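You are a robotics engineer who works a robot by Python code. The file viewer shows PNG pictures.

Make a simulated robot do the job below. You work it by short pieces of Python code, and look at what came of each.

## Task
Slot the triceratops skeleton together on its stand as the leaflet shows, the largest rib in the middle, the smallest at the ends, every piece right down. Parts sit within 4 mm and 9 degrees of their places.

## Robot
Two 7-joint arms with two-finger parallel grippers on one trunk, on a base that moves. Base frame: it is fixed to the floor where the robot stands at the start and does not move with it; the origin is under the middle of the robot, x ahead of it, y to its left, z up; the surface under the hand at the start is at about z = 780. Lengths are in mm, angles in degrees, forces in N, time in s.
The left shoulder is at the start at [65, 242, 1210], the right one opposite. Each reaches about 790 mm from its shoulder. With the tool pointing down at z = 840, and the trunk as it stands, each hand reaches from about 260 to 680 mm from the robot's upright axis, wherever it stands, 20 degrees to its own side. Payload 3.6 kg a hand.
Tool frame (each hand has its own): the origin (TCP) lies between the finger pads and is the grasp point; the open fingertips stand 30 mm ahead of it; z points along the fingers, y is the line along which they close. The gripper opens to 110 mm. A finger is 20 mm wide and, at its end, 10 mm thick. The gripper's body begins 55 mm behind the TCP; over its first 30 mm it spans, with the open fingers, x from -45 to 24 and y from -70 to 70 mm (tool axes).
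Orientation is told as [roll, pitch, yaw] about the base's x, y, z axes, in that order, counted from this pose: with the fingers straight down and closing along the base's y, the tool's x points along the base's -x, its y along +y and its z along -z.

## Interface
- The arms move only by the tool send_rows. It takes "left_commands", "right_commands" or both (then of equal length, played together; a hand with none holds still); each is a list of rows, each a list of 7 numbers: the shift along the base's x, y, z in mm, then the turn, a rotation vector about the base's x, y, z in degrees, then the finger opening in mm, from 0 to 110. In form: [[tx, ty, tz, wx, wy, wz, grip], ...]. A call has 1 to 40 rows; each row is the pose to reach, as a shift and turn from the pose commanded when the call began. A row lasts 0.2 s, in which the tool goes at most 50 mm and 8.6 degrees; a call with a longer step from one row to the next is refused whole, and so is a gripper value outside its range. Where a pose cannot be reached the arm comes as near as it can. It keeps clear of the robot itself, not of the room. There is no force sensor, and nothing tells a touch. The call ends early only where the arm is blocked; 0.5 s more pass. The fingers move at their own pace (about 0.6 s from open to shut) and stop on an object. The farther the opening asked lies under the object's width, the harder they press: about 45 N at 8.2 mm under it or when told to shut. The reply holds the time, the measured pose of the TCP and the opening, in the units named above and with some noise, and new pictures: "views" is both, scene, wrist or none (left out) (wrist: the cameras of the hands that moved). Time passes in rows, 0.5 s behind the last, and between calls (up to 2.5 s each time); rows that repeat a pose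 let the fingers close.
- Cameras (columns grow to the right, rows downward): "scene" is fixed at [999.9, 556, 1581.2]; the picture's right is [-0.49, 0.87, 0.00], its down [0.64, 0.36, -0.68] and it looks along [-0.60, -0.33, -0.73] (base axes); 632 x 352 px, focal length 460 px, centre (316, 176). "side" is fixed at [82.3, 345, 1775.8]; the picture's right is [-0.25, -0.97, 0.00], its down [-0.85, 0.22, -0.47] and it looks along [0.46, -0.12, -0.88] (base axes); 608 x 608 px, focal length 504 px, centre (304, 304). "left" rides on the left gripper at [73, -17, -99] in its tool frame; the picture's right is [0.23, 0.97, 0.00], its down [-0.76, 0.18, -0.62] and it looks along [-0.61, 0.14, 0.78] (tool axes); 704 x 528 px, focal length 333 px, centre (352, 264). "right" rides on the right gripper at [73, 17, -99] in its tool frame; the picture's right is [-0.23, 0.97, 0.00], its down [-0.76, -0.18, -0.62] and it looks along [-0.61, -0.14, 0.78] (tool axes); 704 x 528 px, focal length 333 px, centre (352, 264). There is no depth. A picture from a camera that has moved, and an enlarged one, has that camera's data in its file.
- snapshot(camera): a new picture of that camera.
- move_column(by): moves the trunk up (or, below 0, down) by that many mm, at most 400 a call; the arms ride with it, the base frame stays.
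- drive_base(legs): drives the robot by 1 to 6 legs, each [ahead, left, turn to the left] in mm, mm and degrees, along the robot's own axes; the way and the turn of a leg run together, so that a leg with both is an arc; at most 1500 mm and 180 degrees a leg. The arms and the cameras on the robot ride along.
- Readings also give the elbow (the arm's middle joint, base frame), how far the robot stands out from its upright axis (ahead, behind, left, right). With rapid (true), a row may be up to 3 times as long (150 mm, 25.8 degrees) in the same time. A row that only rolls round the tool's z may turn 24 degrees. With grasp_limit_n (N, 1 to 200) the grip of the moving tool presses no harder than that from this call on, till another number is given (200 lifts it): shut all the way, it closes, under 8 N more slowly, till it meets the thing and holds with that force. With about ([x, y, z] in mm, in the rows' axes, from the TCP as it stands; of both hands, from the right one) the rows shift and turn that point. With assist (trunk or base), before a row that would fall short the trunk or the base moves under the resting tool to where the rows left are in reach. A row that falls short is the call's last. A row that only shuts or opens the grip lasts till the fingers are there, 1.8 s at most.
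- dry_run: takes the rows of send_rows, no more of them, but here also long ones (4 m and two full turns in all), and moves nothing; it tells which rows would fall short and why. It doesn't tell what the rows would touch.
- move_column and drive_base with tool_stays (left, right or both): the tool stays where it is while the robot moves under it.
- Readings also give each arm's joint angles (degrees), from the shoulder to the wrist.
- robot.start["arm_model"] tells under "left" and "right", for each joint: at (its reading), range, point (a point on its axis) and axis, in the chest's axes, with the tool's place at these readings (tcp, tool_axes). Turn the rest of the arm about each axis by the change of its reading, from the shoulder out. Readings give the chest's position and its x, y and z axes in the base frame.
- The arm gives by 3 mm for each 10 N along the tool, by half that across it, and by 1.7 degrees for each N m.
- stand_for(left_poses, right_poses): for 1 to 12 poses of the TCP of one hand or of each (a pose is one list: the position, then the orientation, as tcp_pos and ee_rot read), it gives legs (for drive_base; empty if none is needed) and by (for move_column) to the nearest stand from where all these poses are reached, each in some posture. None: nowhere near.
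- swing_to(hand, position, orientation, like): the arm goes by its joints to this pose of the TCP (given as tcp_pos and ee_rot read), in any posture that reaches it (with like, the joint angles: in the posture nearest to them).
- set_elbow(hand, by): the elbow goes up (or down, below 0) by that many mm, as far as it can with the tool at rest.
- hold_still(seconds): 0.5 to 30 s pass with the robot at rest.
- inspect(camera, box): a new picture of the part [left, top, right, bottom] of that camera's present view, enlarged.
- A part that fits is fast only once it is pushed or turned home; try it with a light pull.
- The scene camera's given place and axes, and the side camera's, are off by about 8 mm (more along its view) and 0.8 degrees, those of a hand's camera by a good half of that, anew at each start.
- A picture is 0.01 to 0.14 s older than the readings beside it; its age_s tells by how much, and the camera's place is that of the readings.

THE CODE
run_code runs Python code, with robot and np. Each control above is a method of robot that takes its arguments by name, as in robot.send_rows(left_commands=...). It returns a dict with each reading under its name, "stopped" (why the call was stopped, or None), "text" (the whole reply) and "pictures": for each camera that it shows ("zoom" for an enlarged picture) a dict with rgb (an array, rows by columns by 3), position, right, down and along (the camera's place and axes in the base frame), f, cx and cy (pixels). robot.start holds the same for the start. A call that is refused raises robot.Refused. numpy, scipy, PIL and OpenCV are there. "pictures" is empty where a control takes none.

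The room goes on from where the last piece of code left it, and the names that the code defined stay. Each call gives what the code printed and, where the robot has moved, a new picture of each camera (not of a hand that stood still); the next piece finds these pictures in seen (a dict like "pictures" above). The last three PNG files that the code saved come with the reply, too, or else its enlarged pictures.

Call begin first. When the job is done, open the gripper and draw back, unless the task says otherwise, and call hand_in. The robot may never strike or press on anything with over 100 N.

Request:
begin()

```text
The code runs in /workdir/runs/start0.
t: 0.0
left_tcp_pos: [306.9, 357.4, 1119.7]
left_ee_rot: [0.1, 0.0, 0.0]
left_width: 109.9
left_joint angles: [65.2, 84.4, -33.4, 134.6, 160.5, -141.0, 106.2]
left_elbow: [117.3, 553.6, 1205.8]
right_tcp_pos: [472.1, -52.0, 1133.9]
right_ee_rot: [0.0, 0.0, -0.1]
right_width: 109.9
right_joint angles: [117.3, 18.9, -95.8, 90.9, -106.7, 110.4, -144.7]
right_elbow: [349.5, -315.5, 1312.0]
trunk travel left (down, up): [-326.0, 437.0]
robot x, y, heading: [-1.0, -1.1, 0.1]
stands out: [530.0, 274.0, 620.0, 378.0]
chest position: [45.5, 0.2, 1212.4]
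chest axes: [[0.9921, 0.0, -0.1258], [0.0, 1.0, -0.0002], [0.1258, 0.0002, 0.9921]]
at 0 s; pictures: scene, right, left, side
```

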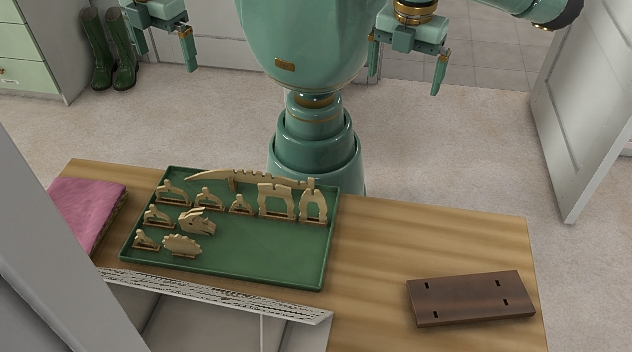

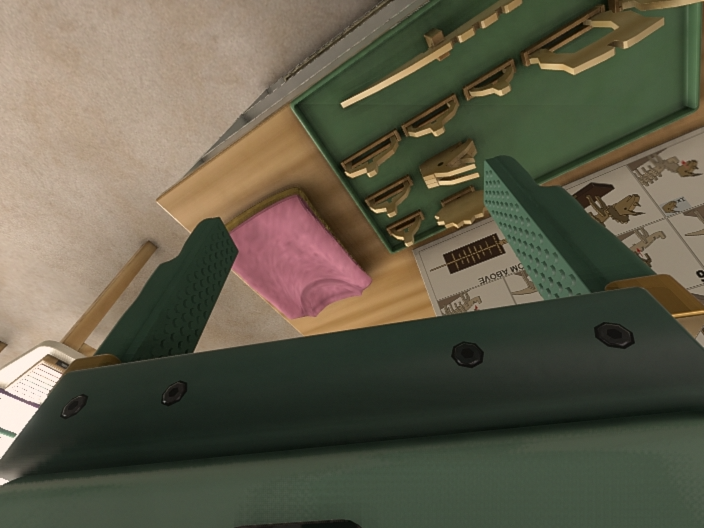

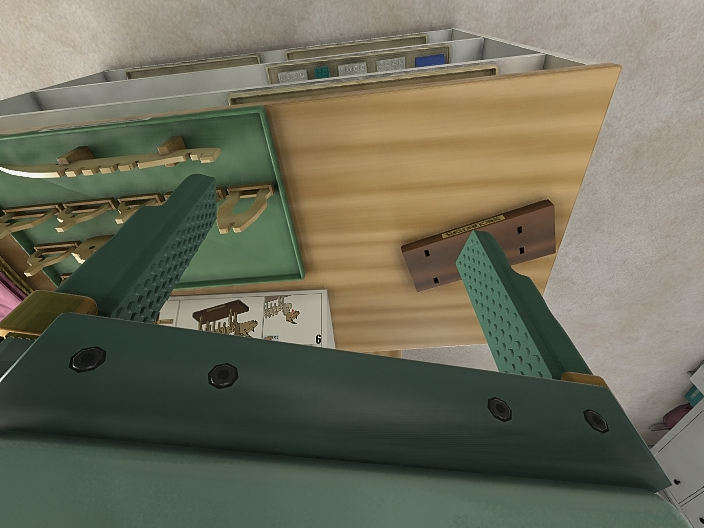

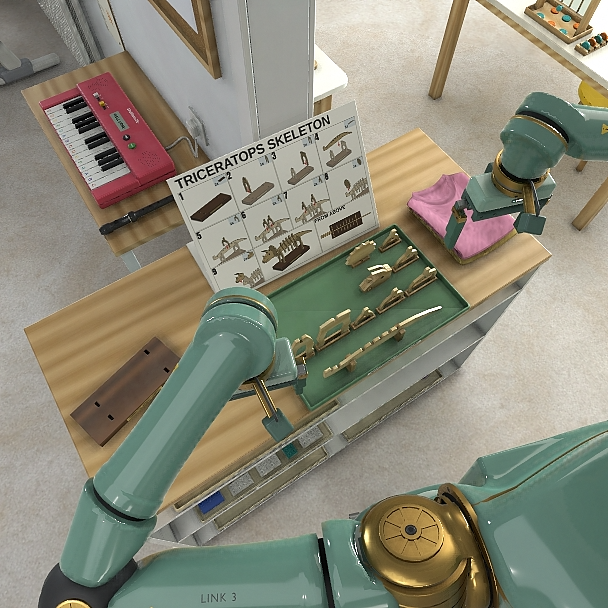

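```python
from PIL import Image
import cv2
def save(p,name):
    Image.fromarray(p['rgb']).save(name)
r=robot.inspect(camera='side',box=[165,95,385,305]); save(r['pictures']['zoom'],'a.png'); print(r['pictures']['zoom']['rgb'].shape, r['text'])
r=robot.inspect(camera='scene',box=[110,150,350,300]); save(r['pictures']['zoom'],'b.png')
r=robot.inspect(camera='side',box=[270,210,480,420]); save(r['pictures']['zoom'],'c.png')
print(robot.start['arm_model'])
print(robot.start.keys())
```

```text
(608, 608, 3) 2.76 times; it has an f, cx and cy of its own
{'left': {'at': [65.21, 84.42, -33.45, 134.62, 160.49, -141.04, 106.23], 'range': [[-66.0, 170.0], [-23.0, 147.0], [-147.0, 147.0], [2.0, 144.0], [-164.0, 164.0], [-164.0, 164.0], [-172.0, 172.0]], 'point': [[19.4, 173.5, 0.2], [19.4, 241.5, 0.2], [27.7, 334.7, -3.6], [71.7, 550.5, 3.0], [140.8, 502.1, 50.2], [246.8, 357.7, 129.4], [253.7, 357.7, 74.8]], 'axis': [[0.0, -1.0, -0.0002], [0.4188, -0.0001, 0.9081], [-0.0883, -0.9953, 0.0406], [0.5232, -0.081, -0.8483], [-0.5412, 0.7373, -0.4043], [-0.8881, 0.241, 0.3914], [-0.1261, -0.0001, 0.992]], 'slides': [False, False, False, False, False, False, False], 'tcp': [270.7, 357.7, -59.1], 'tool_axes': [[-0.992, -0.0011, -0.1261], [-0.0011, 1.0, 0.0], [0.1261, 0.0001, -0.992]]}, 'right': {'at': [117.3, 18.91, -95.84, 90.85, -106.73, 110.37, -144.68], 'range': [[-66.0, 170.0], [-23.0, 147.0], [-147.0, 147.0], [2.0, 144.0], [-164.0, 164.0], [-164.0, 164.0], [-172.0, 172.0]], 'point': [[19.4, -173.9, 0.2], [19.4, -241.9, 0.2], [98.1, -272.2, 40.8], [291.3, -315.6, 137.4], [345.5, -237.4, 154.8], [408.3, -52.2, 164.8], [415.2, -52.2, 110.3]], 'axis': [[0.0, -1.0, -0.0002], [0.4591, 0.0001, -0.8884], [0.8405, -0.3241, 0.4343], [-0.4275, 0.0961, 0.8989], [0.3205, 0.9459, 0.0513], [-0.4342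, 0.7063, -0.5592], [0.1255, -0.0002, -0.9921]], 'slides': [False, False, False, False, False, False, False], 'tcp': [432.1, -52.2, -23.7], 'tool_axes': [[-0.9921, -0.0003, -0.1255], [-0.0003, 1.0, -0.0002], [0.1255, -0.0002, -0.9921]]}}
dict_keys(['stopped', 'text', 't', 'left_tcp_pos', 'left_ee_rot', 'left_width', 'left_joint angles', 'left_elbow', 'right_tcp_pos', 'right_ee_rot', 'right_width', 'right_joint angles', 'right_elbow', 'trunk travel left (down, up)', 'robot x, y, heading', 'stands out', 'chest position', 'chest axes', 'pictures', 'arm_model'])
at 0 s; pictures: a.png, b.png, c.png
```

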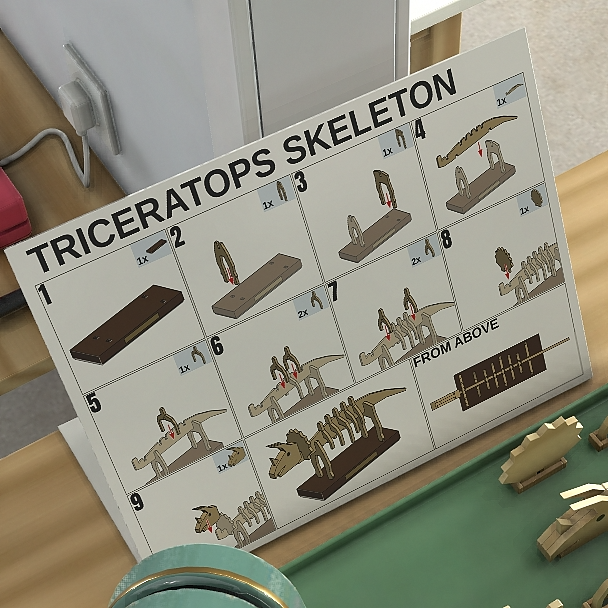

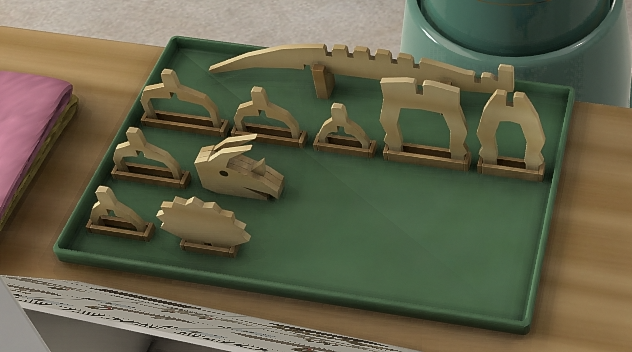

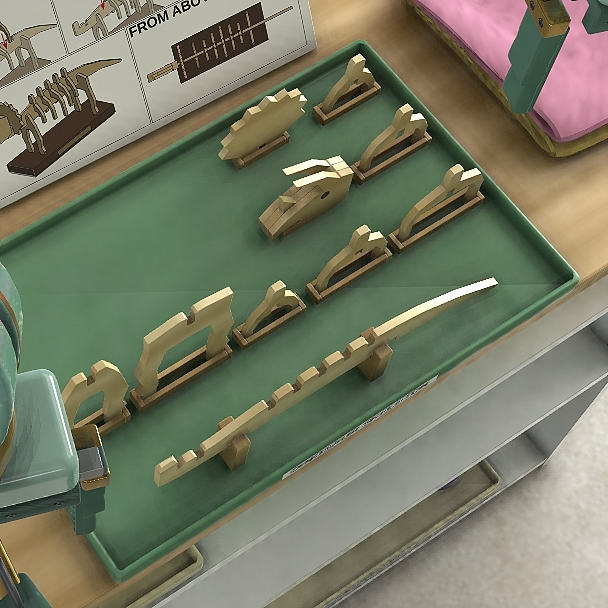

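```python
def zoom(cam,box,name):
    r=robot.inspect(camera=cam,box=box); p=r['pictures']['zoom']; save(p,name); return p
zoom('side',[170,150,280,260],'a.png')
zoom('side',[265,110,375,220],'b.png')
zoom('side',[205,200,315,310],'c.png')
```

```text
at 0 s; pictures: a.png, b.png, c.png
```

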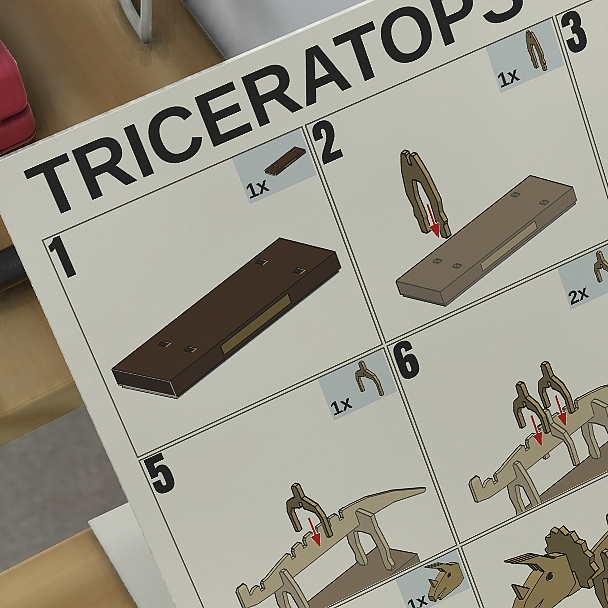

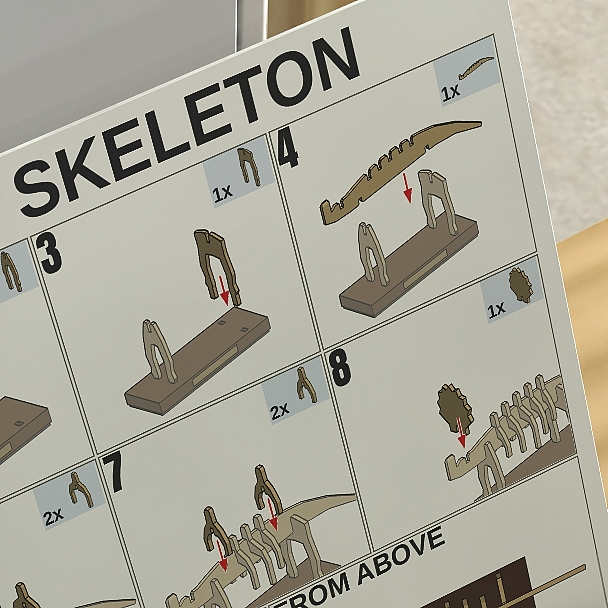

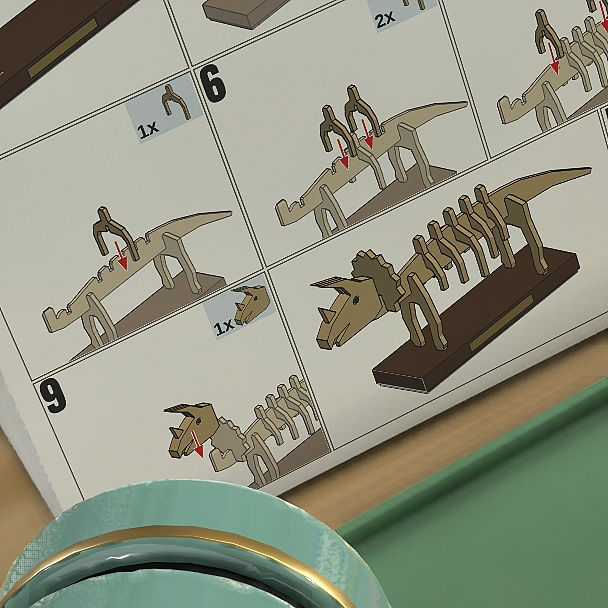

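```python
zoom('side',[280,170,380,270],'a.png')
zoom('side',[55,320,195,460],'b.png')
zoom('left',[385,170,585,320],'c.png')
```

```text
at 0 s; pictures: a.png, b.png, c.png
```

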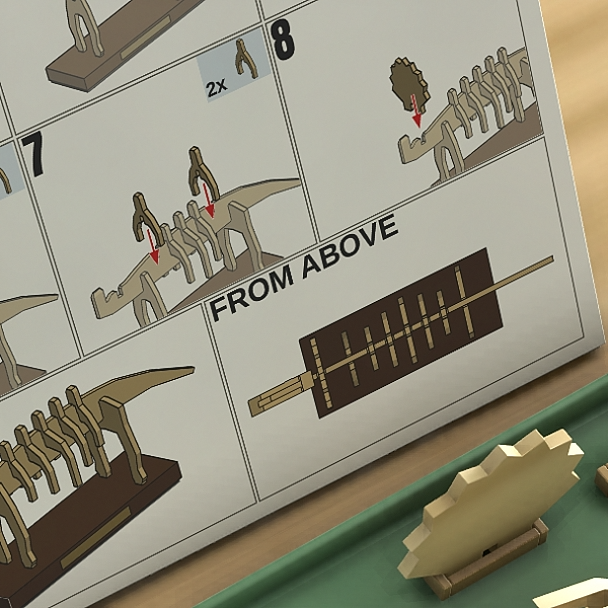

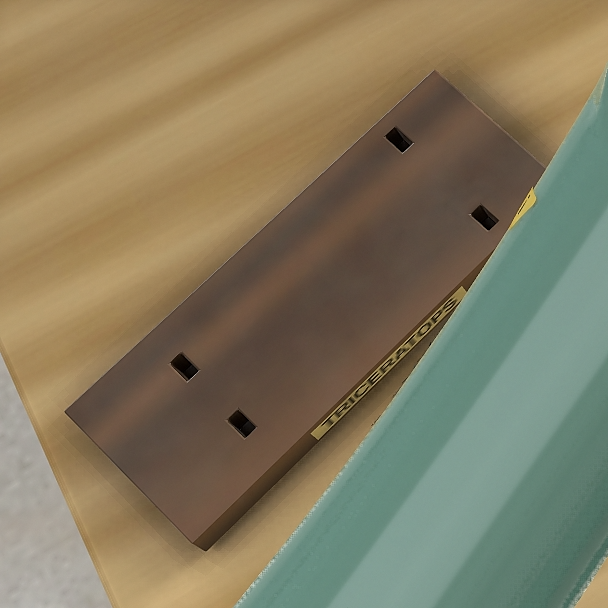

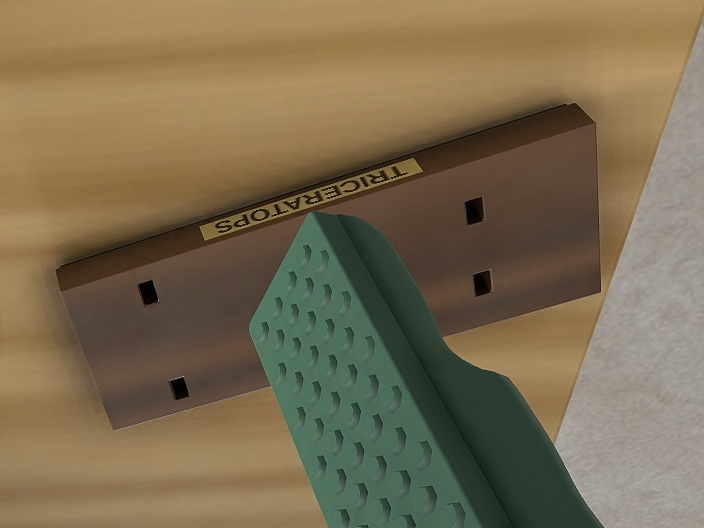

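```python
from scipy.spatial.transform import Rotation as Rot
np.set_printoptions(precision=2,suppress=True,linewidth=160)
def ray(p,u,v):
    d=np.array(p['along'])+np.array(p['right'])*(u-p['cx'])/p['f']+np.array(p['down'])*(v-p['cy'])/p['f']
    return np.array(p['position'],float),d/np.linalg.norm(d)
def onz(p,u,v,z):
    o,d=ray(p,u,v); return o+d*(z-o[2])/d[2]
def proj(p,X):
    X=np.atleast_2d(X)-np.array(p['position']); z=X@np.array(p['along'])
    return np.c_[p['cx']+p['f']*(X@np.array(p['right']))/z,p['cy']+p['f']*(X@np.array(p['down']))/z]
def tri(obs):
    A=np.zeros((3,3));b=np.zeros(3)
    for p,u,v in obs:
        o,d=ray(p,u,v);M=np.eye(3)-np.outer(d,d);A+=M;b+=M@o
    X=np.linalg.solve(A,b)
    return X,[float(np.linalg.norm(np.cross(X-ray(p,u,v)[0],ray(p,u,v)[1]))) for p,u,v in obs]
P0=robot.start['pictures']
for k,p in P0.items(): print(k,{a:b for a,b in p.items() if a!='rgb'})
sc,sd,L,Rr=P0['scene'],P0['side'],P0['left'],P0['right']
# holes
for a,b,c in [((426,285),(166.5,370),(427,253)),((434,314),(147,352),(436,280)),((498,283),(110.5,417.5),(520,230)),((506,302),(97.5,404.5),(522,250))]:
    print(tri([(sc,*a),(sd,*b),(L,*c)]))
print('tray corners',[onz(sc,u,v,790) for u,v in [(171,167),(340,187),(321,290),(120,257)]])
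print('table',[onz(sc,u,v,780) for u,v in [(73,158),(527,217),(549,350)]],[onz(sd,u,v,780) for u,v in [(24,329),(419,128),(551,254)]])
for n,(u,v) in dict(ribL=(173,203),ribM1=(209,208),ribS1=(241,212),hind=(276,217),front=(313,222),ribM2=(157,223),ribS2=(146,246),frill=(184,255),head=(200,232),sup1=(233,188)).items(): print(n,onz(sc,u,v,790))
print('leaflet',tri([(sd,167,184),(sc,333,312)]))
```

```text
scene {'position': array([ 999.9,  556. , 1581.2]), 'right': array([-0.49,  0.87,  0.  ]), 'down': array([ 0.64,  0.36, -0.68]), 'along': array([-0.6 , -0.33, -0.73]), 'f': 459.8, 'cx': 316.0, 'cy': 176.0, 'age_s': 0.1}
right {'position': array([ 400. ,  -33.3, 1234.1]), 'right': array([ 0.23,  0.97, -0.  ]), 'down': array([ 0.76, -0.18,  0.62]), 'along': array([ 0.61, -0.14, -0.78]), 'f': 332.9, 'cx': 352.0, 'cy': 264.0, 'age_s': 0.035}
left {'position': array([ 234.2,  341.6, 1218.2]), 'right': array([-0.23,  0.97, -0.  ]), 'down': array([0.76, 0.18, 0.62]), 'along': array([ 0.61,  0.14, -0.78]), 'f': 332.9, 'cx': 352.0, 'cy': 264.0, 'age_s': 0.03}
side {'position': array([  82.3,  345. , 1775.8]), 'right': array([-0.25, -0.97,  0.  ]), 'down': array([-0.85,  0.22, -0.47]), 'along': array([ 0.46, -0.12, -0.88]), 'f': 504.5, 'cx': 304.0, 'cy': 304.0, 'age_s': 0.1}
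(array([508.99, 524.01, 803.1 ]), [3.5951673485361804, 2.2540065630019024, 1.5158479036184214])
(array([558.01, 557.92, 803.85]), [4.531820133655096, 2.6480926700975456, 2.249202030566199])
(array([437.6 , 641.85, 803.33]), [3.4480736317080307, 2.239736791412812, 1.3306700983729156])
(array([470.04, 664.71, 803.22]), [3.3893316608436894, 2.431885355605763, 1.2371752847961646])
tray corners [array([ 499.02, -123.8 ,  790.  ]), array([357.83, 259.41, 790.  ]), array([610.29, 348.51, 790.  ]), array([744.16, -41.93, 790.  ])]
table [array([ 587.54, -365.12,  780.  ]), array([227.02, 655.37, 780.  ]), array([511.78, 753.05, 780.  ])] [array([691.07, 820.3 , 780.  ]), array([1055.12, -230.06,  780.  ]), array([ 585.77, -386.38,  780.  ])]
ribL [582.82 -44.01 790.  ]
ribM1 [554.9   35.13 790.  ]
ribS1 [529.51 103.49 790.  ]
hind [503.62 178.02 790.  ]
front [476.11 254.91 790.  ]
ribM2 [642.53 -36.38 790.  ]
ribS2 [698.48 -14.97 790.  ]
frill [677.14  67.84 790.  ]
head [616.05  59.48 790.  ]
sup1 [480.93  46.17 790.  ]
leaflet (array([ 761.74,  439.46, 1056.57]), [6.273061723379466, 6.273061723379516])
at 0 s; pictures: none, as the robot has not moved
```

```python
import time, pickle
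R0=np.diag([-1.,1,-1])
def rpy2R(e): return Rot.from_euler('xyz',e,degrees=True).as_matrix()@R0
def R2rpy(R): return Rot.from_matrix(R@R0.T).as_euler('xyz',degrees=True)
def Rz(a): return Rot.from_euler('z',a,degrees=True).as_matrix()
lp=[[582,-44,870,0,0,109.5],[698,-15,860,0,0,109.5],[476,255,890,0,0,109.5],[533,541,900,0,0,35],[454,653,900,0,0,35],[400,720,930,0,0,125]]
for q in (lp,[[a,b,c,d,e,(f-180 if f>90 else f)] for a,b,c,d,e,f in lp]):
    try:
        print(robot.stand_for(left_poses=q))
    except Exception as e: print(e)
    try:
        print(robot.stand_for(right_poses=q))
    except Exception as e: print(e)
zoom('side',[300,380,608,608],'a.png')
zoom('scene',[200,0,460,220],'b.png')
```

```text
{'stopped': None, 'text': 'legs: [[150.0, 75.0, 0.0], [0.0, 0.0, -15.0]]\nby: 0.0', 'legs': [[150.0, 75.0, 0.0], [0.0, 0.0, -15.0]], 'by': 0.0, 'pictures': {}}
{'stopped': None, 'text': 'legs: [[0.0, 375.0, 0.0], [0.0, 0.0, 30.0]]\nby: -200.0', 'legs': [[0.0, 375.0, 0.0], [0.0, 0.0, 30.0]], 'by': -200.0, 'pictures': {}}
{'stopped': None, 'text': 'legs: [[150.0, 75.0, 0.0], [0.0, 0.0, -15.0]]\nby: 0.0', 'legs': [[150.0, 75.0, 0.0], [0.0, 0.0, -15.0]], 'by': 0.0, 'pictures': {}}
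{'stopped': None, 'text': 'legs: [[0.0, 375.0, 0.0], [0.0, 0.0, 30.0]]\nby: -200.0', 'legs': [[0.0, 375.0, 0.0], [0.0, 0.0, 30.0]], 'by': -200.0, 'pictures': {}}
at 0 s; pictures: scene, side, a.png, b.png
```

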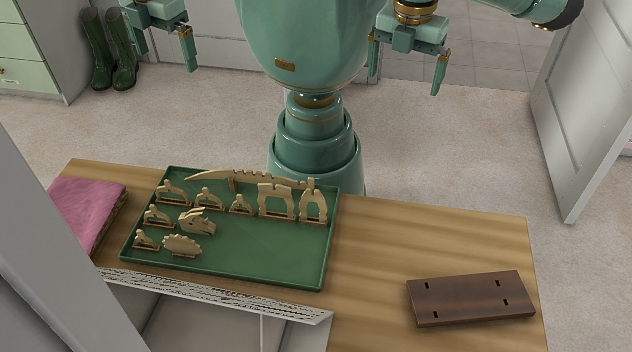

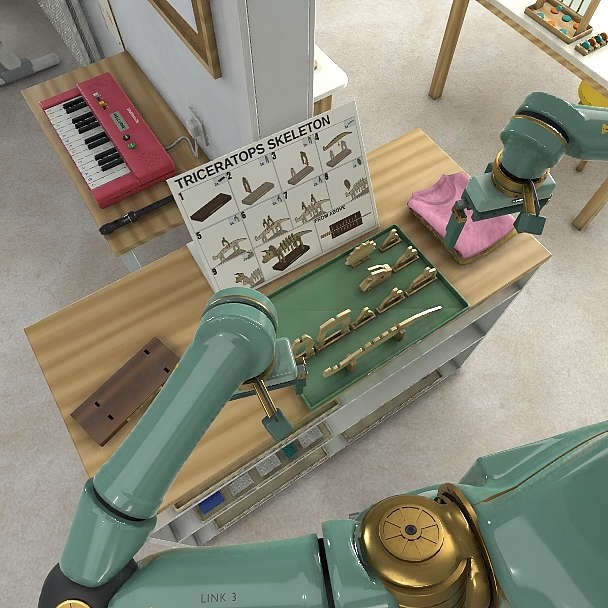

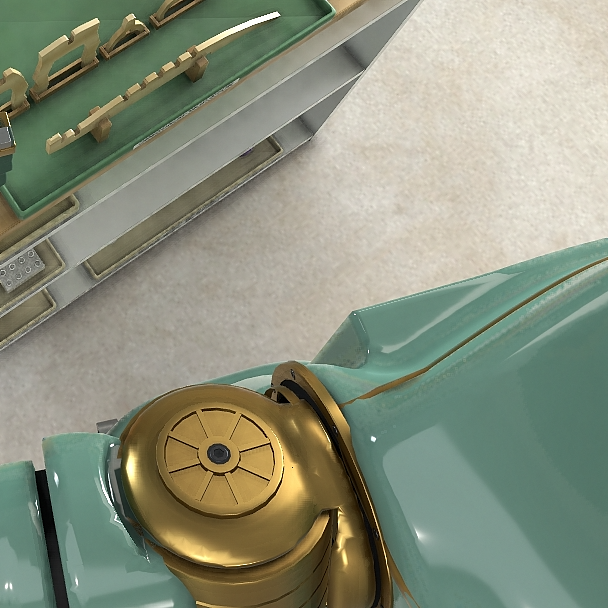

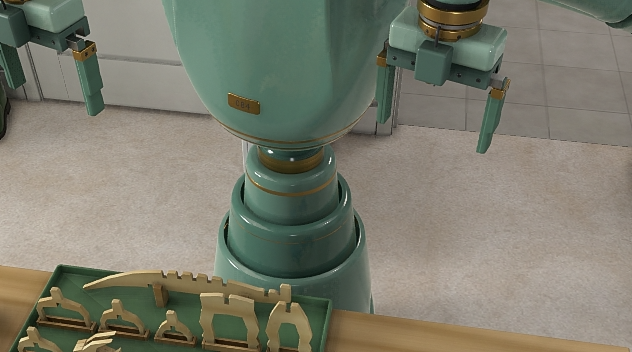

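```python
ST={'r':robot.start}
def upd(r):
    if 'left_tcp_pos' in r: ST['r']=r
    return r
def pose(h):
    r=ST['r']; return np.array(r[h+'_tcp_pos'],float),rpy2R(r[h+'_ee_rot'])
CMD={h:list(pose(h)) for h in ('left','right')}
GR={'left':110.,'right':110.}
def resync(h=None):
    for k in ([h] if h else ['left','right']): CMD[k]=list(pose(k))
def mkrows(h,pos,R,grip,step=40,astep=7,hold=0):
    p0,Ra=CMD[h]; dp=np.array(pos,float)-p0; rv=Rot.from_matrix(R@Ra.T).as_rotvec(degrees=True)
    n=max(1,int(np.ceil(np.linalg.norm(dp)/step)),int(np.ceil(np.linalg.norm(rv)/astep)))
    rows=[list(map(float,np.r_[dp*i/n,rv*i/n,grip])) for i in range(1,n+1)]
    return rows+[rows[-1]]*hold
def goto(h,pos=None,R=None,grip=None,step=40,astep=7,hold=1,quiet=False,**kw):
    if pos is None: pos=CMD[h][0]
    if R is None: R=CMD[h][1]
    R=np.array(R,float)
    if R.shape==(3,): R=rpy2R(R)
    if grip is None: grip=GR[h]
    pos=np.array(pos,float)
    while True:
        rows=mkrows(h,pos,R,grip,step,astep,hold)
        part=rows[:40]
        r=upd(robot.send_rows(**{h+'_commands':part},views='none',**kw))
        GR[h]=grip
        l=np.array(part[-1]); CMD[h]=[CMD[h][0]+l[:3],Rot.from_rotvec(l[3:6],degrees=True).as_matrix()@CMD[h][1]]
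        p,Rm=pose(h); e=p-CMD[h][0]; ea=Rot.from_matrix(Rm@CMD[h][1].T).as_rotvec(degrees=True)
        if r['stopped'] or np.linalg.norm(e)>8 or np.linalg.norm(ea)>4:
            print('!!',r['stopped'],r['text']); resync(h); raise RuntimeError('stopped')
        if len(rows)<=40: break
    if not quiet: print(h,p,np.array(r[h+'_ee_rot']),'w',r[h+'_width'],'err',e,ea,'q',r[h+'_joint angles'])
    return r
def dry(h,pos,R):
    R=np.array(R,float)
    if R.shape==(3,): R=rpy2R(R)
    return robot.dry_run(**{h+'_commands':mkrows(h,pos,R,GR[h])[:40]})['text']
print(dry('left',[300,300,1120],[0,35,0]))
r=goto('left',[300,300,1120],[0,35,0]); print(r['text'])
```

```text
left hand would fall short: row 4, 5, 6 (row 4: joint 3, 5 at its end (1 is at the shoulder); short by 6.0 mm and 4.0 degrees; the last pose is in reach with the trunk moved by -50.0 mm; with assist the robot looks for a place from which the rows are in reach)
!! None t: 1.9
left_tcp_pos: [302.0, 326.4, 1119.7]
left_ee_rot: [-0.1, 19.3, 0.0]
left_width: 109.9
left_joint angles: [160.2, 65.3, -145.3, 125.9, 164.0, -116.3, 85.6]
left_elbow: [155.0, 519.3, 1329.7]
left hand out of reach, approached as far as the arm can: row 4 (row 4: joint 3, 5 at its end (1 is at the shoulder); short by 7.0 mm and 4.0 degrees)
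right_tcp_pos: [469.5, -52.6, 1136.1]
right_ee_rot: [0.0, -0.1, -0.1]
right_width: 109.9
right_joint angles: [117.1, 18.9, -95.8, 90.8, -106.8, 110.4, -144.7]
right_elbow: [352.1, -316.8, 1312.1]
left joints allow a turn about the tool's z of: [250.0, -80.0]
trunk travel left (down, up): [-326.0, 437.0]
robot x, y, heading: [-1.0, -1.1, 0.1]
stands out: [527.0, 274.0, 595.0, 378.0]
chest position: [43.4, 0.8, 1213.5]
chest axes: [[0.9925, 0.0, -0.1224], [0.0, 1.0, 0.0001], [0.1224, -0.0001, 0.9925]]
Traceback (most recent call last):
  File "code6", line 40, in <module>
    r=goto('left',[300,300,1120],[0,35,0]); print(r['text'])
  File "code6", line 31, in goto
    print('!!',r['stopped'],r['text']); resync(h); raise RuntimeError('stopped')
                                                   ^^^^^^^^^^^^^^^^^^^^^^^^^^^^^
RuntimeError: stopped
at 2 s; pictures: scene, left, side
```

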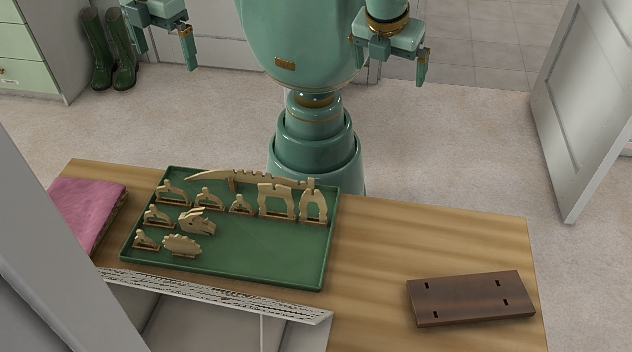

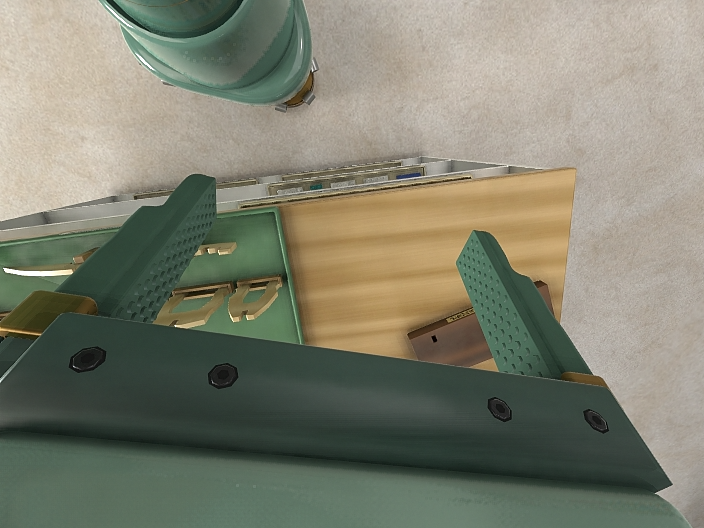

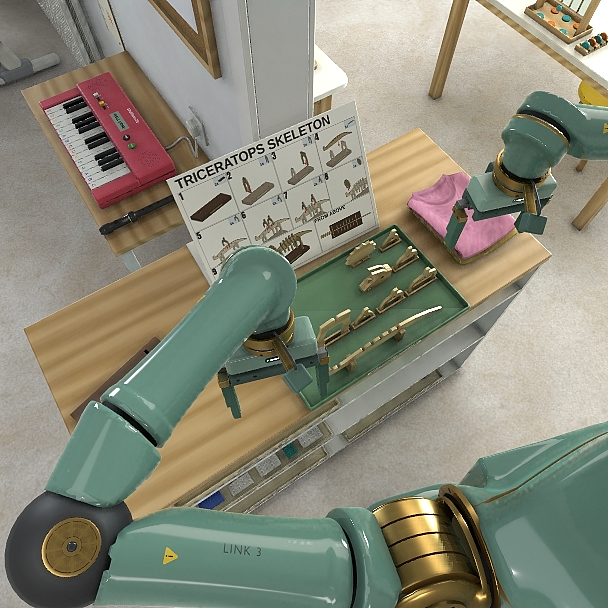

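```python
p=seen['left']
for uv,z in [((282,110),50),((316,98),50),((165,84),50),((240,103),150),((140,68),150),((420,155),0),((130,192),0)]: print(uv,onz(p,*uv,z))
AM=robot.start['arm_model']
from scipy.optimize import least_squares
def fk(h,q,all=False):
    m=AM[h]; R=np.eye(3); t=np.zeros(3); pts=[]
    for i in range(7):
        a=np.array(m['axis'][i]); a=a/np.linalg.norm(a); c=np.array(m['point'][i])
        pts.append(R@c+t)
        Ri=Rot.from_rotvec(a*np.radians(q[i]-m['at'][i])).as_matrix()
        t=R@(c-Ri@c)+t; R=R@Ri
    p=R@np.array(m['tcp'])+t; Rt=R@np.array(m['tool_axes']).T
    return (p,Rt,np.array(pts)) if all else (p,Rt)
def chest():
    r=ST['r']; return np.array(r['chest position']),np.array(r['chest axes']).T
c,C=chest()
for h in ('left','right'):
    p,Rt=fk(h,ST['r'][h+'_joint angles']); print(c+C@p,R2rpy(C@Rt),ST['r'][h+'_tcp_pos'])
    print(fk(h,[0,0,0,0,0,0,0],True))
def ik(h,pos,R,q0,ch=None,w=0.02):
    c,C=ch or chest()
    R=np.array(R,float)
    if R.shape==(3,): R=rpy2R(R)
    pt=C.T@(np.array(pos)-c); Rt=C.T@R
    lo,hi=np.array(AM[h]['range']).T
    def f(q):
        p,Rq=fk(h,q); return np.r_[p-pt,4*Rot.from_matrix(Rq@Rt.T).as_rotvec(degrees=True),w*(q-q0)]
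    s=least_squares(f,np.clip(q0,lo+1,hi-1),bounds=(lo,hi),max_nfev=60)
    return s.x,np.linalg.norm(s.fun[:6]),np.min(np.minimum(s.x-lo,hi-s.x))
```

```text
(282, 110) [193.24 151.93  50.  ]
(316, 98) [134.61 251.65  50.  ]
(165, 84) [ 200.08 -205.08   50.  ]
(240, 103) [207.74  45.1  150.  ]
(140, 68) [ 180.71 -228.16  150.  ]
(420, 155) [227.33 645.14   0.  ]
(130, 192) [ 567.25 -329.84    0.  ]
[ 302.    326.69 1119.66] [-0.14 19.19  0.03] [302.0, 326.4, 1119.7]
(array([  19.92,  241.65, -789.87]), array([[-1., -0.,  0.],
       [-0.,  1.,  0.],
       [-0.,  0., -1.]]), array([[  19.4 ,  173.5 ,    0.2 ],
       [  19.39,  241.5 ,    0.21],
       [  19.46,  241.49,  -93.44],
       [  48.78,  241.59, -311.82],
       [  19.67,  241.57, -404.  ],
       [  19.81,  241.62, -599.86],
       [  19.86,  241.61, -654.89]]))
[ 469.42  -51.37 1135.94] [ 0.01 -0.04 -0.  ] [469.5, -52.6, 1136.1]
(array([  19.72, -241.7 , -789.85]), array([[-1.,  0.,  0.],
       [ 0.,  1.,  0.],
       [-0.,  0., -1.]]), array([[  19.4 , -173.9 ,    0.2 ],
       [  19.41, -241.9 ,    0.18],
       [  19.4 , -241.84,  -93.42],
       [  48.59, -241.86, -311.79],
       [  19.5 , -241.82, -404.04],
       [  19.67, -241.78, -599.85],
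       [  19.69, -241.77, -654.79]]))
at 2 s; pictures: none, as the robot has not moved
```

```python
TH=19.5
D=np.array([np.cos(np.radians(TH)),np.sin(np.radians(TH)),0]);S=np.array([-D[1],D[0],0]);Z=np.array([0,0,1.])
def W(d,s,z): return d*D+s*S+z*Z
def T(X): X=np.array(X); return np.stack([X@D,X@S,X[...,2]],-1)
c0,C0=np.array(robot.start['chest position']),np.array(robot.start['chest axes']).T
def chat(d,s,hd=TH,dz=0): return (W(d,s,dz)+Rz(hd)@c0,Rz(hd)@C0)
for nm,pos,yaws,base in [('ribS2',W(654,-246,860),(109.5,-70.5),(100,-350)),('front',W(534,82,890),(109.5,-70.5),(100,-100)),('standH',W(683,332,900),(35.4,),(100,200)),('standF',W(645,464,900),(35.4,125,-55),(100,200)),('head',W(620,550,930),(125,-55),(100,250))]:
    for y in yaws:
        for q0 in ([50,45,-40,80,-20,110,0],[50,45,-40,80,140,-110,0]):
            q,e,m=ik('left',pos,[0,0,y],np.array(q0,float),chat(*base))
            print(nm,y,q.round(0),round(e,1),round(m))
```

```text
ribS2 109.5 [  89.   15. -109.   67. -112.   80.  -60.] 0.0 38
ribS2 109.5 [  67.   15.  -67.   67.   93. -110.  172.] 0.0 0
ribS2 -70.5 [  78.   17.  -88.   67. -135.   95.  112.] 0.0 29
ribS2 -70.5 [  65.   14.  -65.   67.   92. -112.   -8.] 0.0 37
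front 109.5 [  85.   43.  -99.  109. -132.   92.  -48.] 0.0 32
front 109.5 [ 120.   23. -147.  109.  112.  -46.  172.] 1.2 0
front -70.5 [  63.   41.  -71.  109. -154.  115.  115.] 0.0 10
front -70.5 [  53.   38.  -58.  109.  103. -127.   13.] 0.0 35
standH 35.4 [  95.   16. -112.   63. -105.   82. -143.] 0.0 29
standH 35.4 [  73.   16.  -67.   63.   99. -113.   94.] 0.0 39
standF 35.4 [  94.   40. -108.   81. -113.   83. -147.] 0.0 25
standF 35.4 [  65.   37.  -60.   81.  102. -115.   90.] 0.0 49
standF 125 [  89.   41. -100.   81. -120.   88.  -59.] 0.0 44
standF 125 [  90.   41. -101.   81.  113.  -87.  172.] 0.1 0
standF -55 [  74.   40.  -76.   81. -140.  104.  111.] 0.0 24
standF -55 [  62.   36.  -54.   81.  101. -120.    0.] 0.0 44
head 125 [  89.   50.  -95.   89. -123.   95.  -62.] 0.0 41
head 125 [  96.   49. -105.   89.  115.  -88.  172.] 0.1 0
head -55 [  73.   48.  -71.   89. -141.  110.  108.] 0.0 23
head -55 [  61.   43.  -51.   89.  108. -125.    4.] 0.0 39
at 2 s; pictures: none, as the robot has not moved
```

```python
def swing(h,pos,rpy,like=None):
    kw={} if like is None else {'like':[float(x) for x in like]}
    r=upd(robot.swing_to(hand=h,position=[float(x) for x in pos],orientation=[float(x) for x in rpy],**kw))
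    CMD[h]=[np.array(pos,float),rpy2R(rpy)]
    print(h,r['stopped'],r[h+'_tcp_pos'],r[h+'_ee_rot'],r[h+'_joint angles'],r[h+'_elbow'])
    if r['stopped'] or np.linalg.norm(pose(h)[0]-pos)>6: resync(h); raise RuntimeError(r['text'])
    return r
def base():
    x,y,hd=ST['r']['robot x, y, heading']; return np.array([x,y,0.]),hd
def drive_to(d,s,hd=TH,**kw):
    b,h0=base(); dv=Rz(h0).T@(W(d,s,0)-b)
    legs=[]
    if abs(hd-h0)>0.7:
        legs.append([0,0,float(hd-h0)]); dv=Rz(hd).T@(W(d,s,0)-b)
    legs.append([float(dv[0]),float(dv[1]),0.])
    r=upd(robot.drive_base(legs=legs,**kw)); resync()
    b,h1=base(); print('base',T(b),h1,r['stopped'],'L',T(pose('left')[0]),r['left_ee_rot'],'R',T(pose('right')[0]))
    if r['stopped']: raise RuntimeError(r['text'])
    return r
q,e,m=ik('left',[400,300,1100],[0,0,0],np.array([55,45,-50,100,105,-120,80.]));print(q,e,m)
swing('left',[400,300,1100],[0,0,0],q)
r=drive_to(80,-200); print(r['text'])
```

```text
[  88.93   64.05  -64.74  120.    147.81 -136.93  107.83] 0.01627542323156927 16.18775115217207
left None [400.5, 299.2, 1099.7] [-0.1, 0.3, 0.0] [93.2, 64.9, -68.9, 120.3, 147.6, -134.4, 106.1] [223.3, 513.0, 1210.3]
base [  81.32 -202.03    0.  ] 19.7 None L [ 479.95   99.82 1099.3 ] [-0.1, 0.3, 19.6] R [ 553.15 -251.58 1134.1 ]
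t: 8.5
left_tcp_pos: [419.1, 254.3, 1099.3]
left_ee_rot: [-0.1, 0.3, 19.6]
left_width: 109.9
left_joint angles: [93.2, 64.9, -69.0, 120.3, 147.6, -134.4, 106.1]
left_elbow: [182.9, 395.4, 1209.2]
right_tcp_pos: [605.4, -52.5, 1134.1]
right_ee_rot: [-0.1, 0.1, 19.7]
right_width: 109.9
right_joint angles: [117.9, 18.9, -96.4, 90.8, -106.0, 110.0, -144.6]
right_elbow: [580.9, -338.9, 1314.0]
trunk travel left (down, up): [-324.0, 439.0]
robot x, y, heading: [144.1, -163.3, 19.7]
stands out: [530.0, 325.0, 584.0, 378.0]
chest position: [185.6, -146.9, 1211.2]
chest axes: [[0.9342, 0.3335, -0.1268], [-0.3363, 0.9417, -0.0006], [0.1192, 0.0432, 0.9919]]
at 8 s; pictures: scene, right, left, side
```

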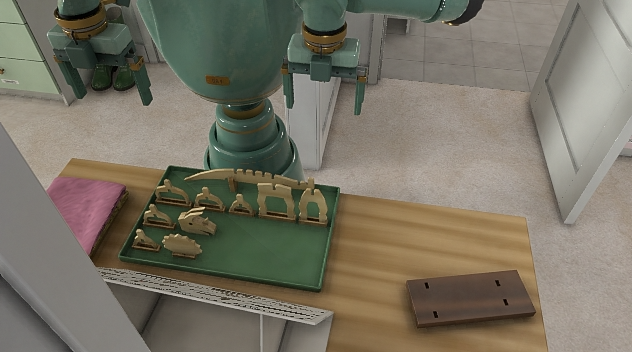

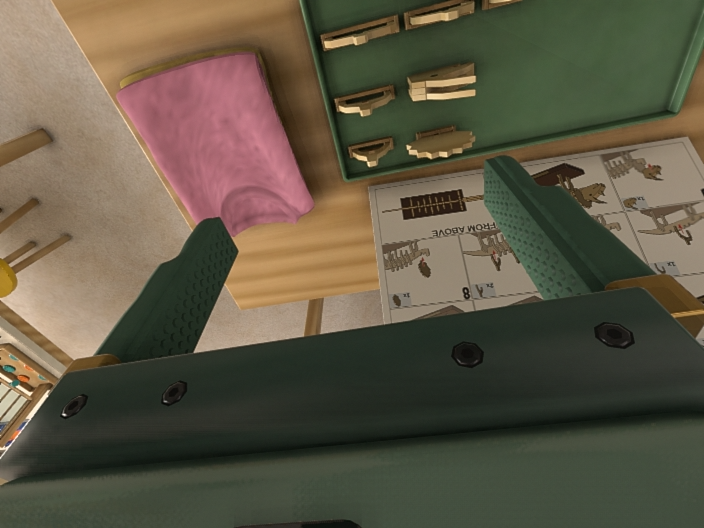

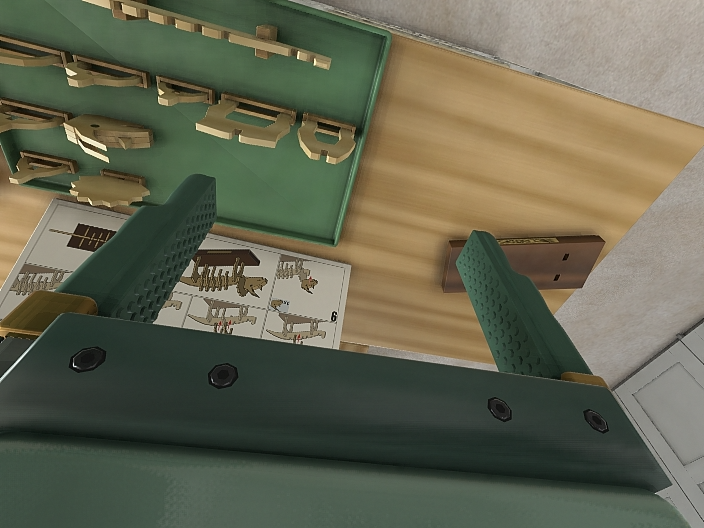

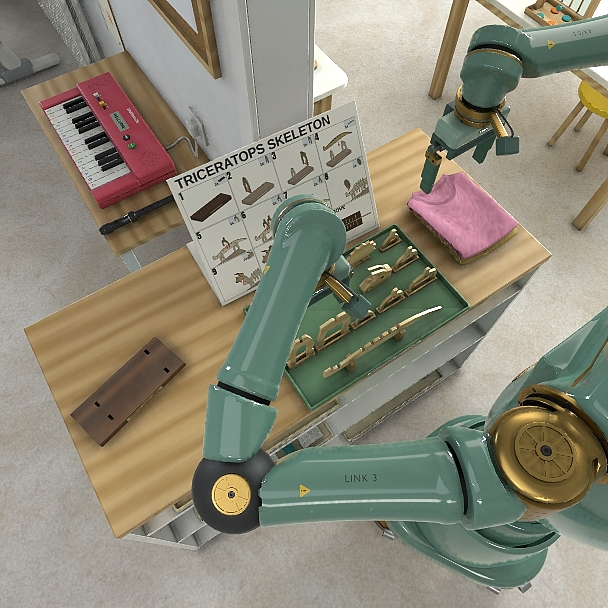

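```python
np.set_printoptions(precision=4,suppress=True,linewidth=160)
for i in range(3):
    t0=time.time(); r=robot.snapshot(camera='left'); p=r['pictures']['left']; print(time.time()-t0,r.keys(),{a:b for a,b in p.items() if a!='rgb'})
for i in range(2):
    t0=time.time(); r=robot.inspect(camera='left',box=[0,0,352,264]); p=r['pictures']['zoom']; print(time.time()-t0,{a:b for a,b in p.items() if a!='rgb'},p['rgb'].shape)
for i in range(5):
    r=upd(robot.hold_still(seconds=0.5)); print(r['t'],r['left_tcp_pos'],r['left_ee_rot'],r['right_tcp_pos'],r['right_ee_rot'],r['robot x, y, heading'],r['chest position'])
np.set_printoptions(precision=2,suppress=True,linewidth=160)
```

```text
1.4097282886505127 dict_keys(['stopped', 'text', 'taken', 'pictures']) {'position': array([ 355.4,  215. , 1198.2]), 'right': array([-0.5406,  0.8413,  0.0009]), 'down': array([0.6608, 0.424 , 0.6192]), 'along': array([ 0.5205,  0.3353, -0.7853]), 'f': 332.9, 'cx': 352.0, 'cy': 264.0, 'age_s': 0.024}
1.0780420303344727 dict_keys(['stopped', 'text', 'taken', 'pictures']) {'position': array([ 355.4,  215. , 1198.2]), 'right': array([-0.5406,  0.8413,  0.0009]), 'down': array([0.6608, 0.424 , 0.6192]), 'along': array([ 0.5205,  0.3353, -0.7853]), 'f': 332.9, 'cx': 352.0, 'cy': 264.0, 'age_s': 0.024}
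1.0520548820495605 dict_keys(['stopped', 'text', 'taken', 'pictures']) {'position': array([ 355.4,  215. , 1198.2]), 'right': array([-0.5406,  0.8413,  0.0009]), 'down': array([0.6608, 0.424 , 0.6192]), 'along': array([ 0.5205,  0.3353, -0.7853]), 'f': 332.9, 'cx': 352.0, 'cy': 264.0, 'age_s': 0.024}
1.0294089317321777 {'position': array([ 355.4,  215. , 1198.2]), 'right': array([-0.5406,  0.8413,  0.0009]), 'down': array([0.6608, 0.424 , 0.6192]), 'along': array([ 0.5205,  0.3353, -0.7853]), 'f': 665.8, 'cx': 704.0, 'cy': 528.0, 'age_s': 0.024} (528, 704, 3)
1.0048344135284424 {'position': array([ 355.4,  215. , 1198.2]), 'right': array([-0.5406,  0.8413,  0.0009]), 'down': array([0.6608, 0.424 , 0.6192]), 'along': array([ 0.5205,  0.3353, -0.7853]), 'f': 665.8, 'cx': 704.0, 'cy': 528.0, 'age_s': 0.024} (528, 704, 3)
9.0 [419.3, 254.2, 1099.3] [0.0, 0.3, 19.6] [605.5, -52.7, 1134.0] [0.0, 0.1, 19.7] [144.0, -163.2, 19.7] [185.8, -147.1, 1211.2]
9.5 [419.3, 254.1, 1099.3] [0.0, 0.3, 19.6] [605.6, -52.7, 1134.0] [0.0, 0.1, 19.7] [144.0, -163.2, 19.7] [185.8, -147.2, 1211.2]
10.0 [419.3, 254.1, 1099.3] [0.0, 0.3, 19.6] [605.6, -52.8, 1134.0] [0.0, 0.1, 19.7] [144.0, -163.2, 19.7] [185.8, -147.2, 1211.2]
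10.5 [419.3, 254.1, 1099.3] [0.0, 0.3, 19.6] [605.6, -52.8, 1134.0] [0.0, 0.1, 19.7] [144.0, -163.2, 19.7] [185.8, -147.2, 1211.2]
11.0 [419.3, 254.1, 1099.3] [0.0, 0.3, 19.6] [605.6, -52.7, 1134.0] [0.0, 0.1, 19.7] [144.0, -163.2, 19.7] [185.8, -147.2, 1211.2]
at 11 s; pictures: scene, side, 027_zoom.png, 028_zoom.png
```

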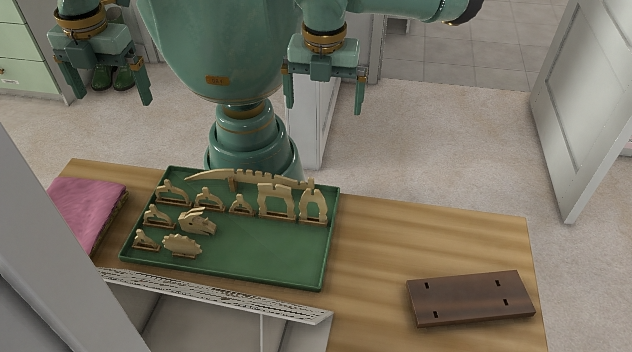

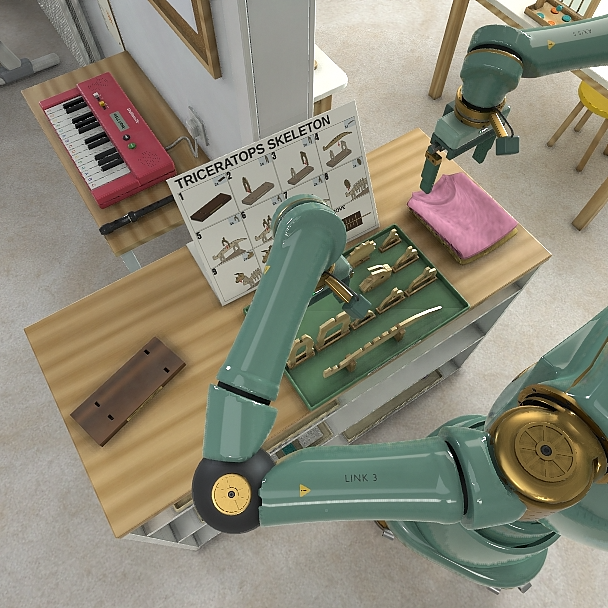

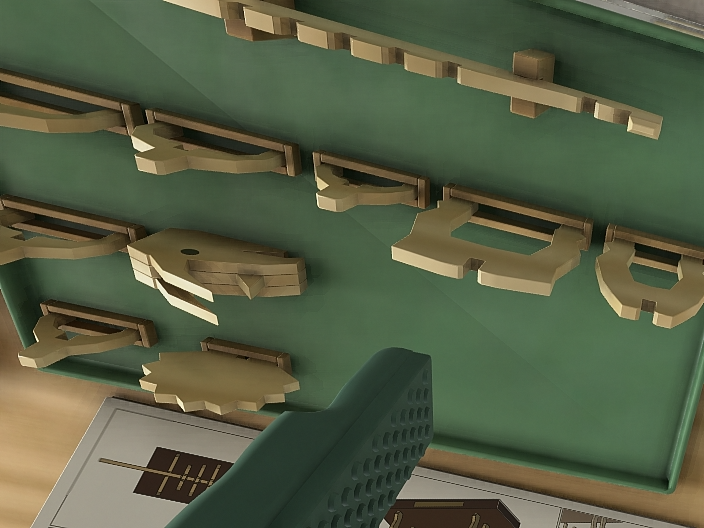

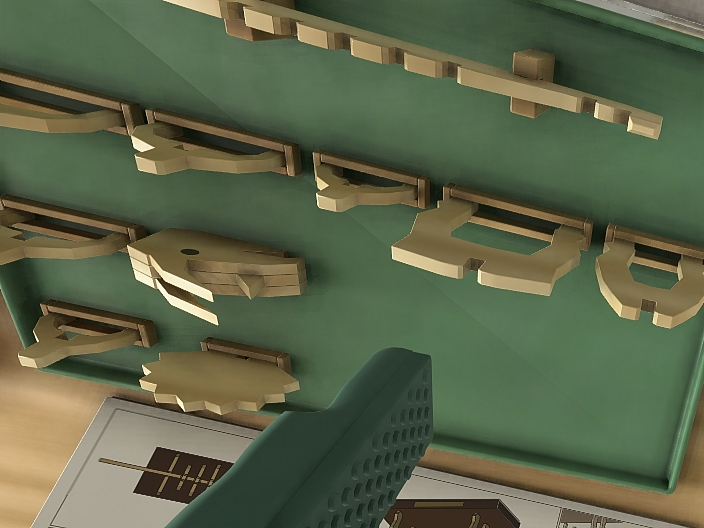

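```python
VIEWS={}
def cap(h,name=None,k=2,rows=(0,396),cols=(0,704)):
    tw,th=704//k,528//k
    r0,r1=rows;c0_,c1=cols
    ys=sorted(set([min(y,528-th) for y in range(r0,r1,th)])); xs=sorted(set([min(x,704-tw) for x in range(c0_,c1,tw)]))
    img=np.zeros((528*k,704*k,3),np.uint8)
    for y in ys:
        for x in xs:
            p=robot.inspect(camera=h,box=[x,y,x+tw,y+th])['pictures']['zoom']
            img[y*k:y*k+528,x*k:x*k+704]=p['rgb']
    v=dict(p); v.update(rgb=img,f=p['f'],cx=352.*k,cy=264.*k,hand=h,k=k,tcp=pose(h),width=ST['r'][h+'_width'])
    assert abs(p['cx']-(352-x)*k)<0.6
    if name: VIEWS[name]=v
    return v
def settle(t=0.5): return upd(robot.hold_still(seconds=t))
def sheet(imgs,name,cols=2,w=704):
    ims=[cv2.resize(i,(w,int(i.shape[0]*w/i.shape[1])),interpolation=cv2.INTER_AREA) for i in imgs]
    hh=max(i.shape[0] for i in ims); rows=(len(ims)+cols-1)//cols
    o=np.zeros((hh*rows,w*cols,3),np.uint8)
    for n,i in enumerate(ims): o[n//cols*hh:n//cols*hh+i.shape[0],n%cols*w:n%cols*w+w]=i
    Image.fromarray(o).save(name)
def safe_go(h,pos,R,**kw):
    t=dry(h,pos,R)
    if 'short' in t and 'would fall short' in t: print('SKIP',t); return None
    return goto(h,pos,R,**kw)
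safe_go('right',W(480,-480,1120),[0,0,19.5])
LP=[(480,60,1050,0,0,19.5),(520,0,1000,0,-20,0),(560,60,980,0,0,-30),(600,110,1000,0,0,-70.5),(560,0,980,0,0,-70.5),(500,-40,1020,0,-30,19.5),(470,-60,970,0,-10,45),(450,60,960,0,-30,0)]
for i,l in enumerate(LP):
    if safe_go('left',W(*l[:3]),l[3:]) is None: continue
    settle(); cap('left','L%d'%i)
sheet([VIEWS[k]['rgb'][:792] for k in VIEWS],'a.png')
```

```text
right [ 612.3 -293.6 1119.4] [ 0.   0.1 19.7] w 109.9 err [-0.4  -1.36 -0.6 ] [-0.03  0.09  0.2 ] q [126.3, 62.3, -104.4, 120.4, -110.5, 114.1, -160.8]
left [ 434.3  217.5 1049.9] [ 0.2 -0.1 19.6] w 109.9 err [ 1.86  0.71 -0.1 ] [ 0.22 -0.03  0.1 ] q [85.8, 59.5, -70.0, 123.3, 135.7, -127.2, 108.0]
left [ 491.4  174.8 1001.1] [  0.  -20.2   0.1] w 109.9 err [1.23 1.22 1.1 ] [ 0.  -0.2  0.1] q [65.3, 52.2, -58.7, 128.3, 99.3, -112.2, 83.9]
left [508.1 243.3 980.5] [ -0.1  -0.3 -30.2] w 109.9 err [ 0.25 -0.19  0.5 ] [-0.24 -0.21 -0.2 ] q [71.3, 48.6, -62.1, 104.1, 119.9, -126.2, 44.6]
left [ 529.8  305.2 1000. ] [ -0.2  -0.3 -70.8] w 109.9 err [0.93 1.23 0.  ] [-0.35  0.09 -0.3 ] q [69.3, 46.1, -51.6, 91.3, 122.2, -136.3, -3.2]
left [529.  187.9 980.2] [ -0.1  -0.2 -70.4] w 109.9 err [1.12 0.97 0.2 ] [-0.22  0.03  0.1 ] q [69.8, 38.9, -60.3, 103.0, 120.9, -133.4, 15.2]
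left [ 485.3  130.9 1021.3] [  0.1 -30.1  19.6] w 109.9 err [0.63 1.7  1.3 ] [ 0.12 -0.07  0.15] q [71.9, 43.9, -68.6, 137.5, 95.1, -128.7, 127.4]
left [463.9 100.4 971.6] [  0.4 -10.   44.9] w 109.9 err [0.83 0.07 1.6 ] [ 0.28  0.28 -0.03] q [77.5, 37.5, -79.4, 126.8, 112.4, -127.4, 155.9]
SKIP left hand would fall short: row 7, 8 (row 7: joint 4 at its end (1 is at the shoulder); short by 15.0 mm and 6.0 degrees; the last pose is in reach with the trunk moved by 50.0 mm; with assist the robot looks for a place from which the rows are in reach)
at 28 s; pictures: scene, right, left, side, a.png
```

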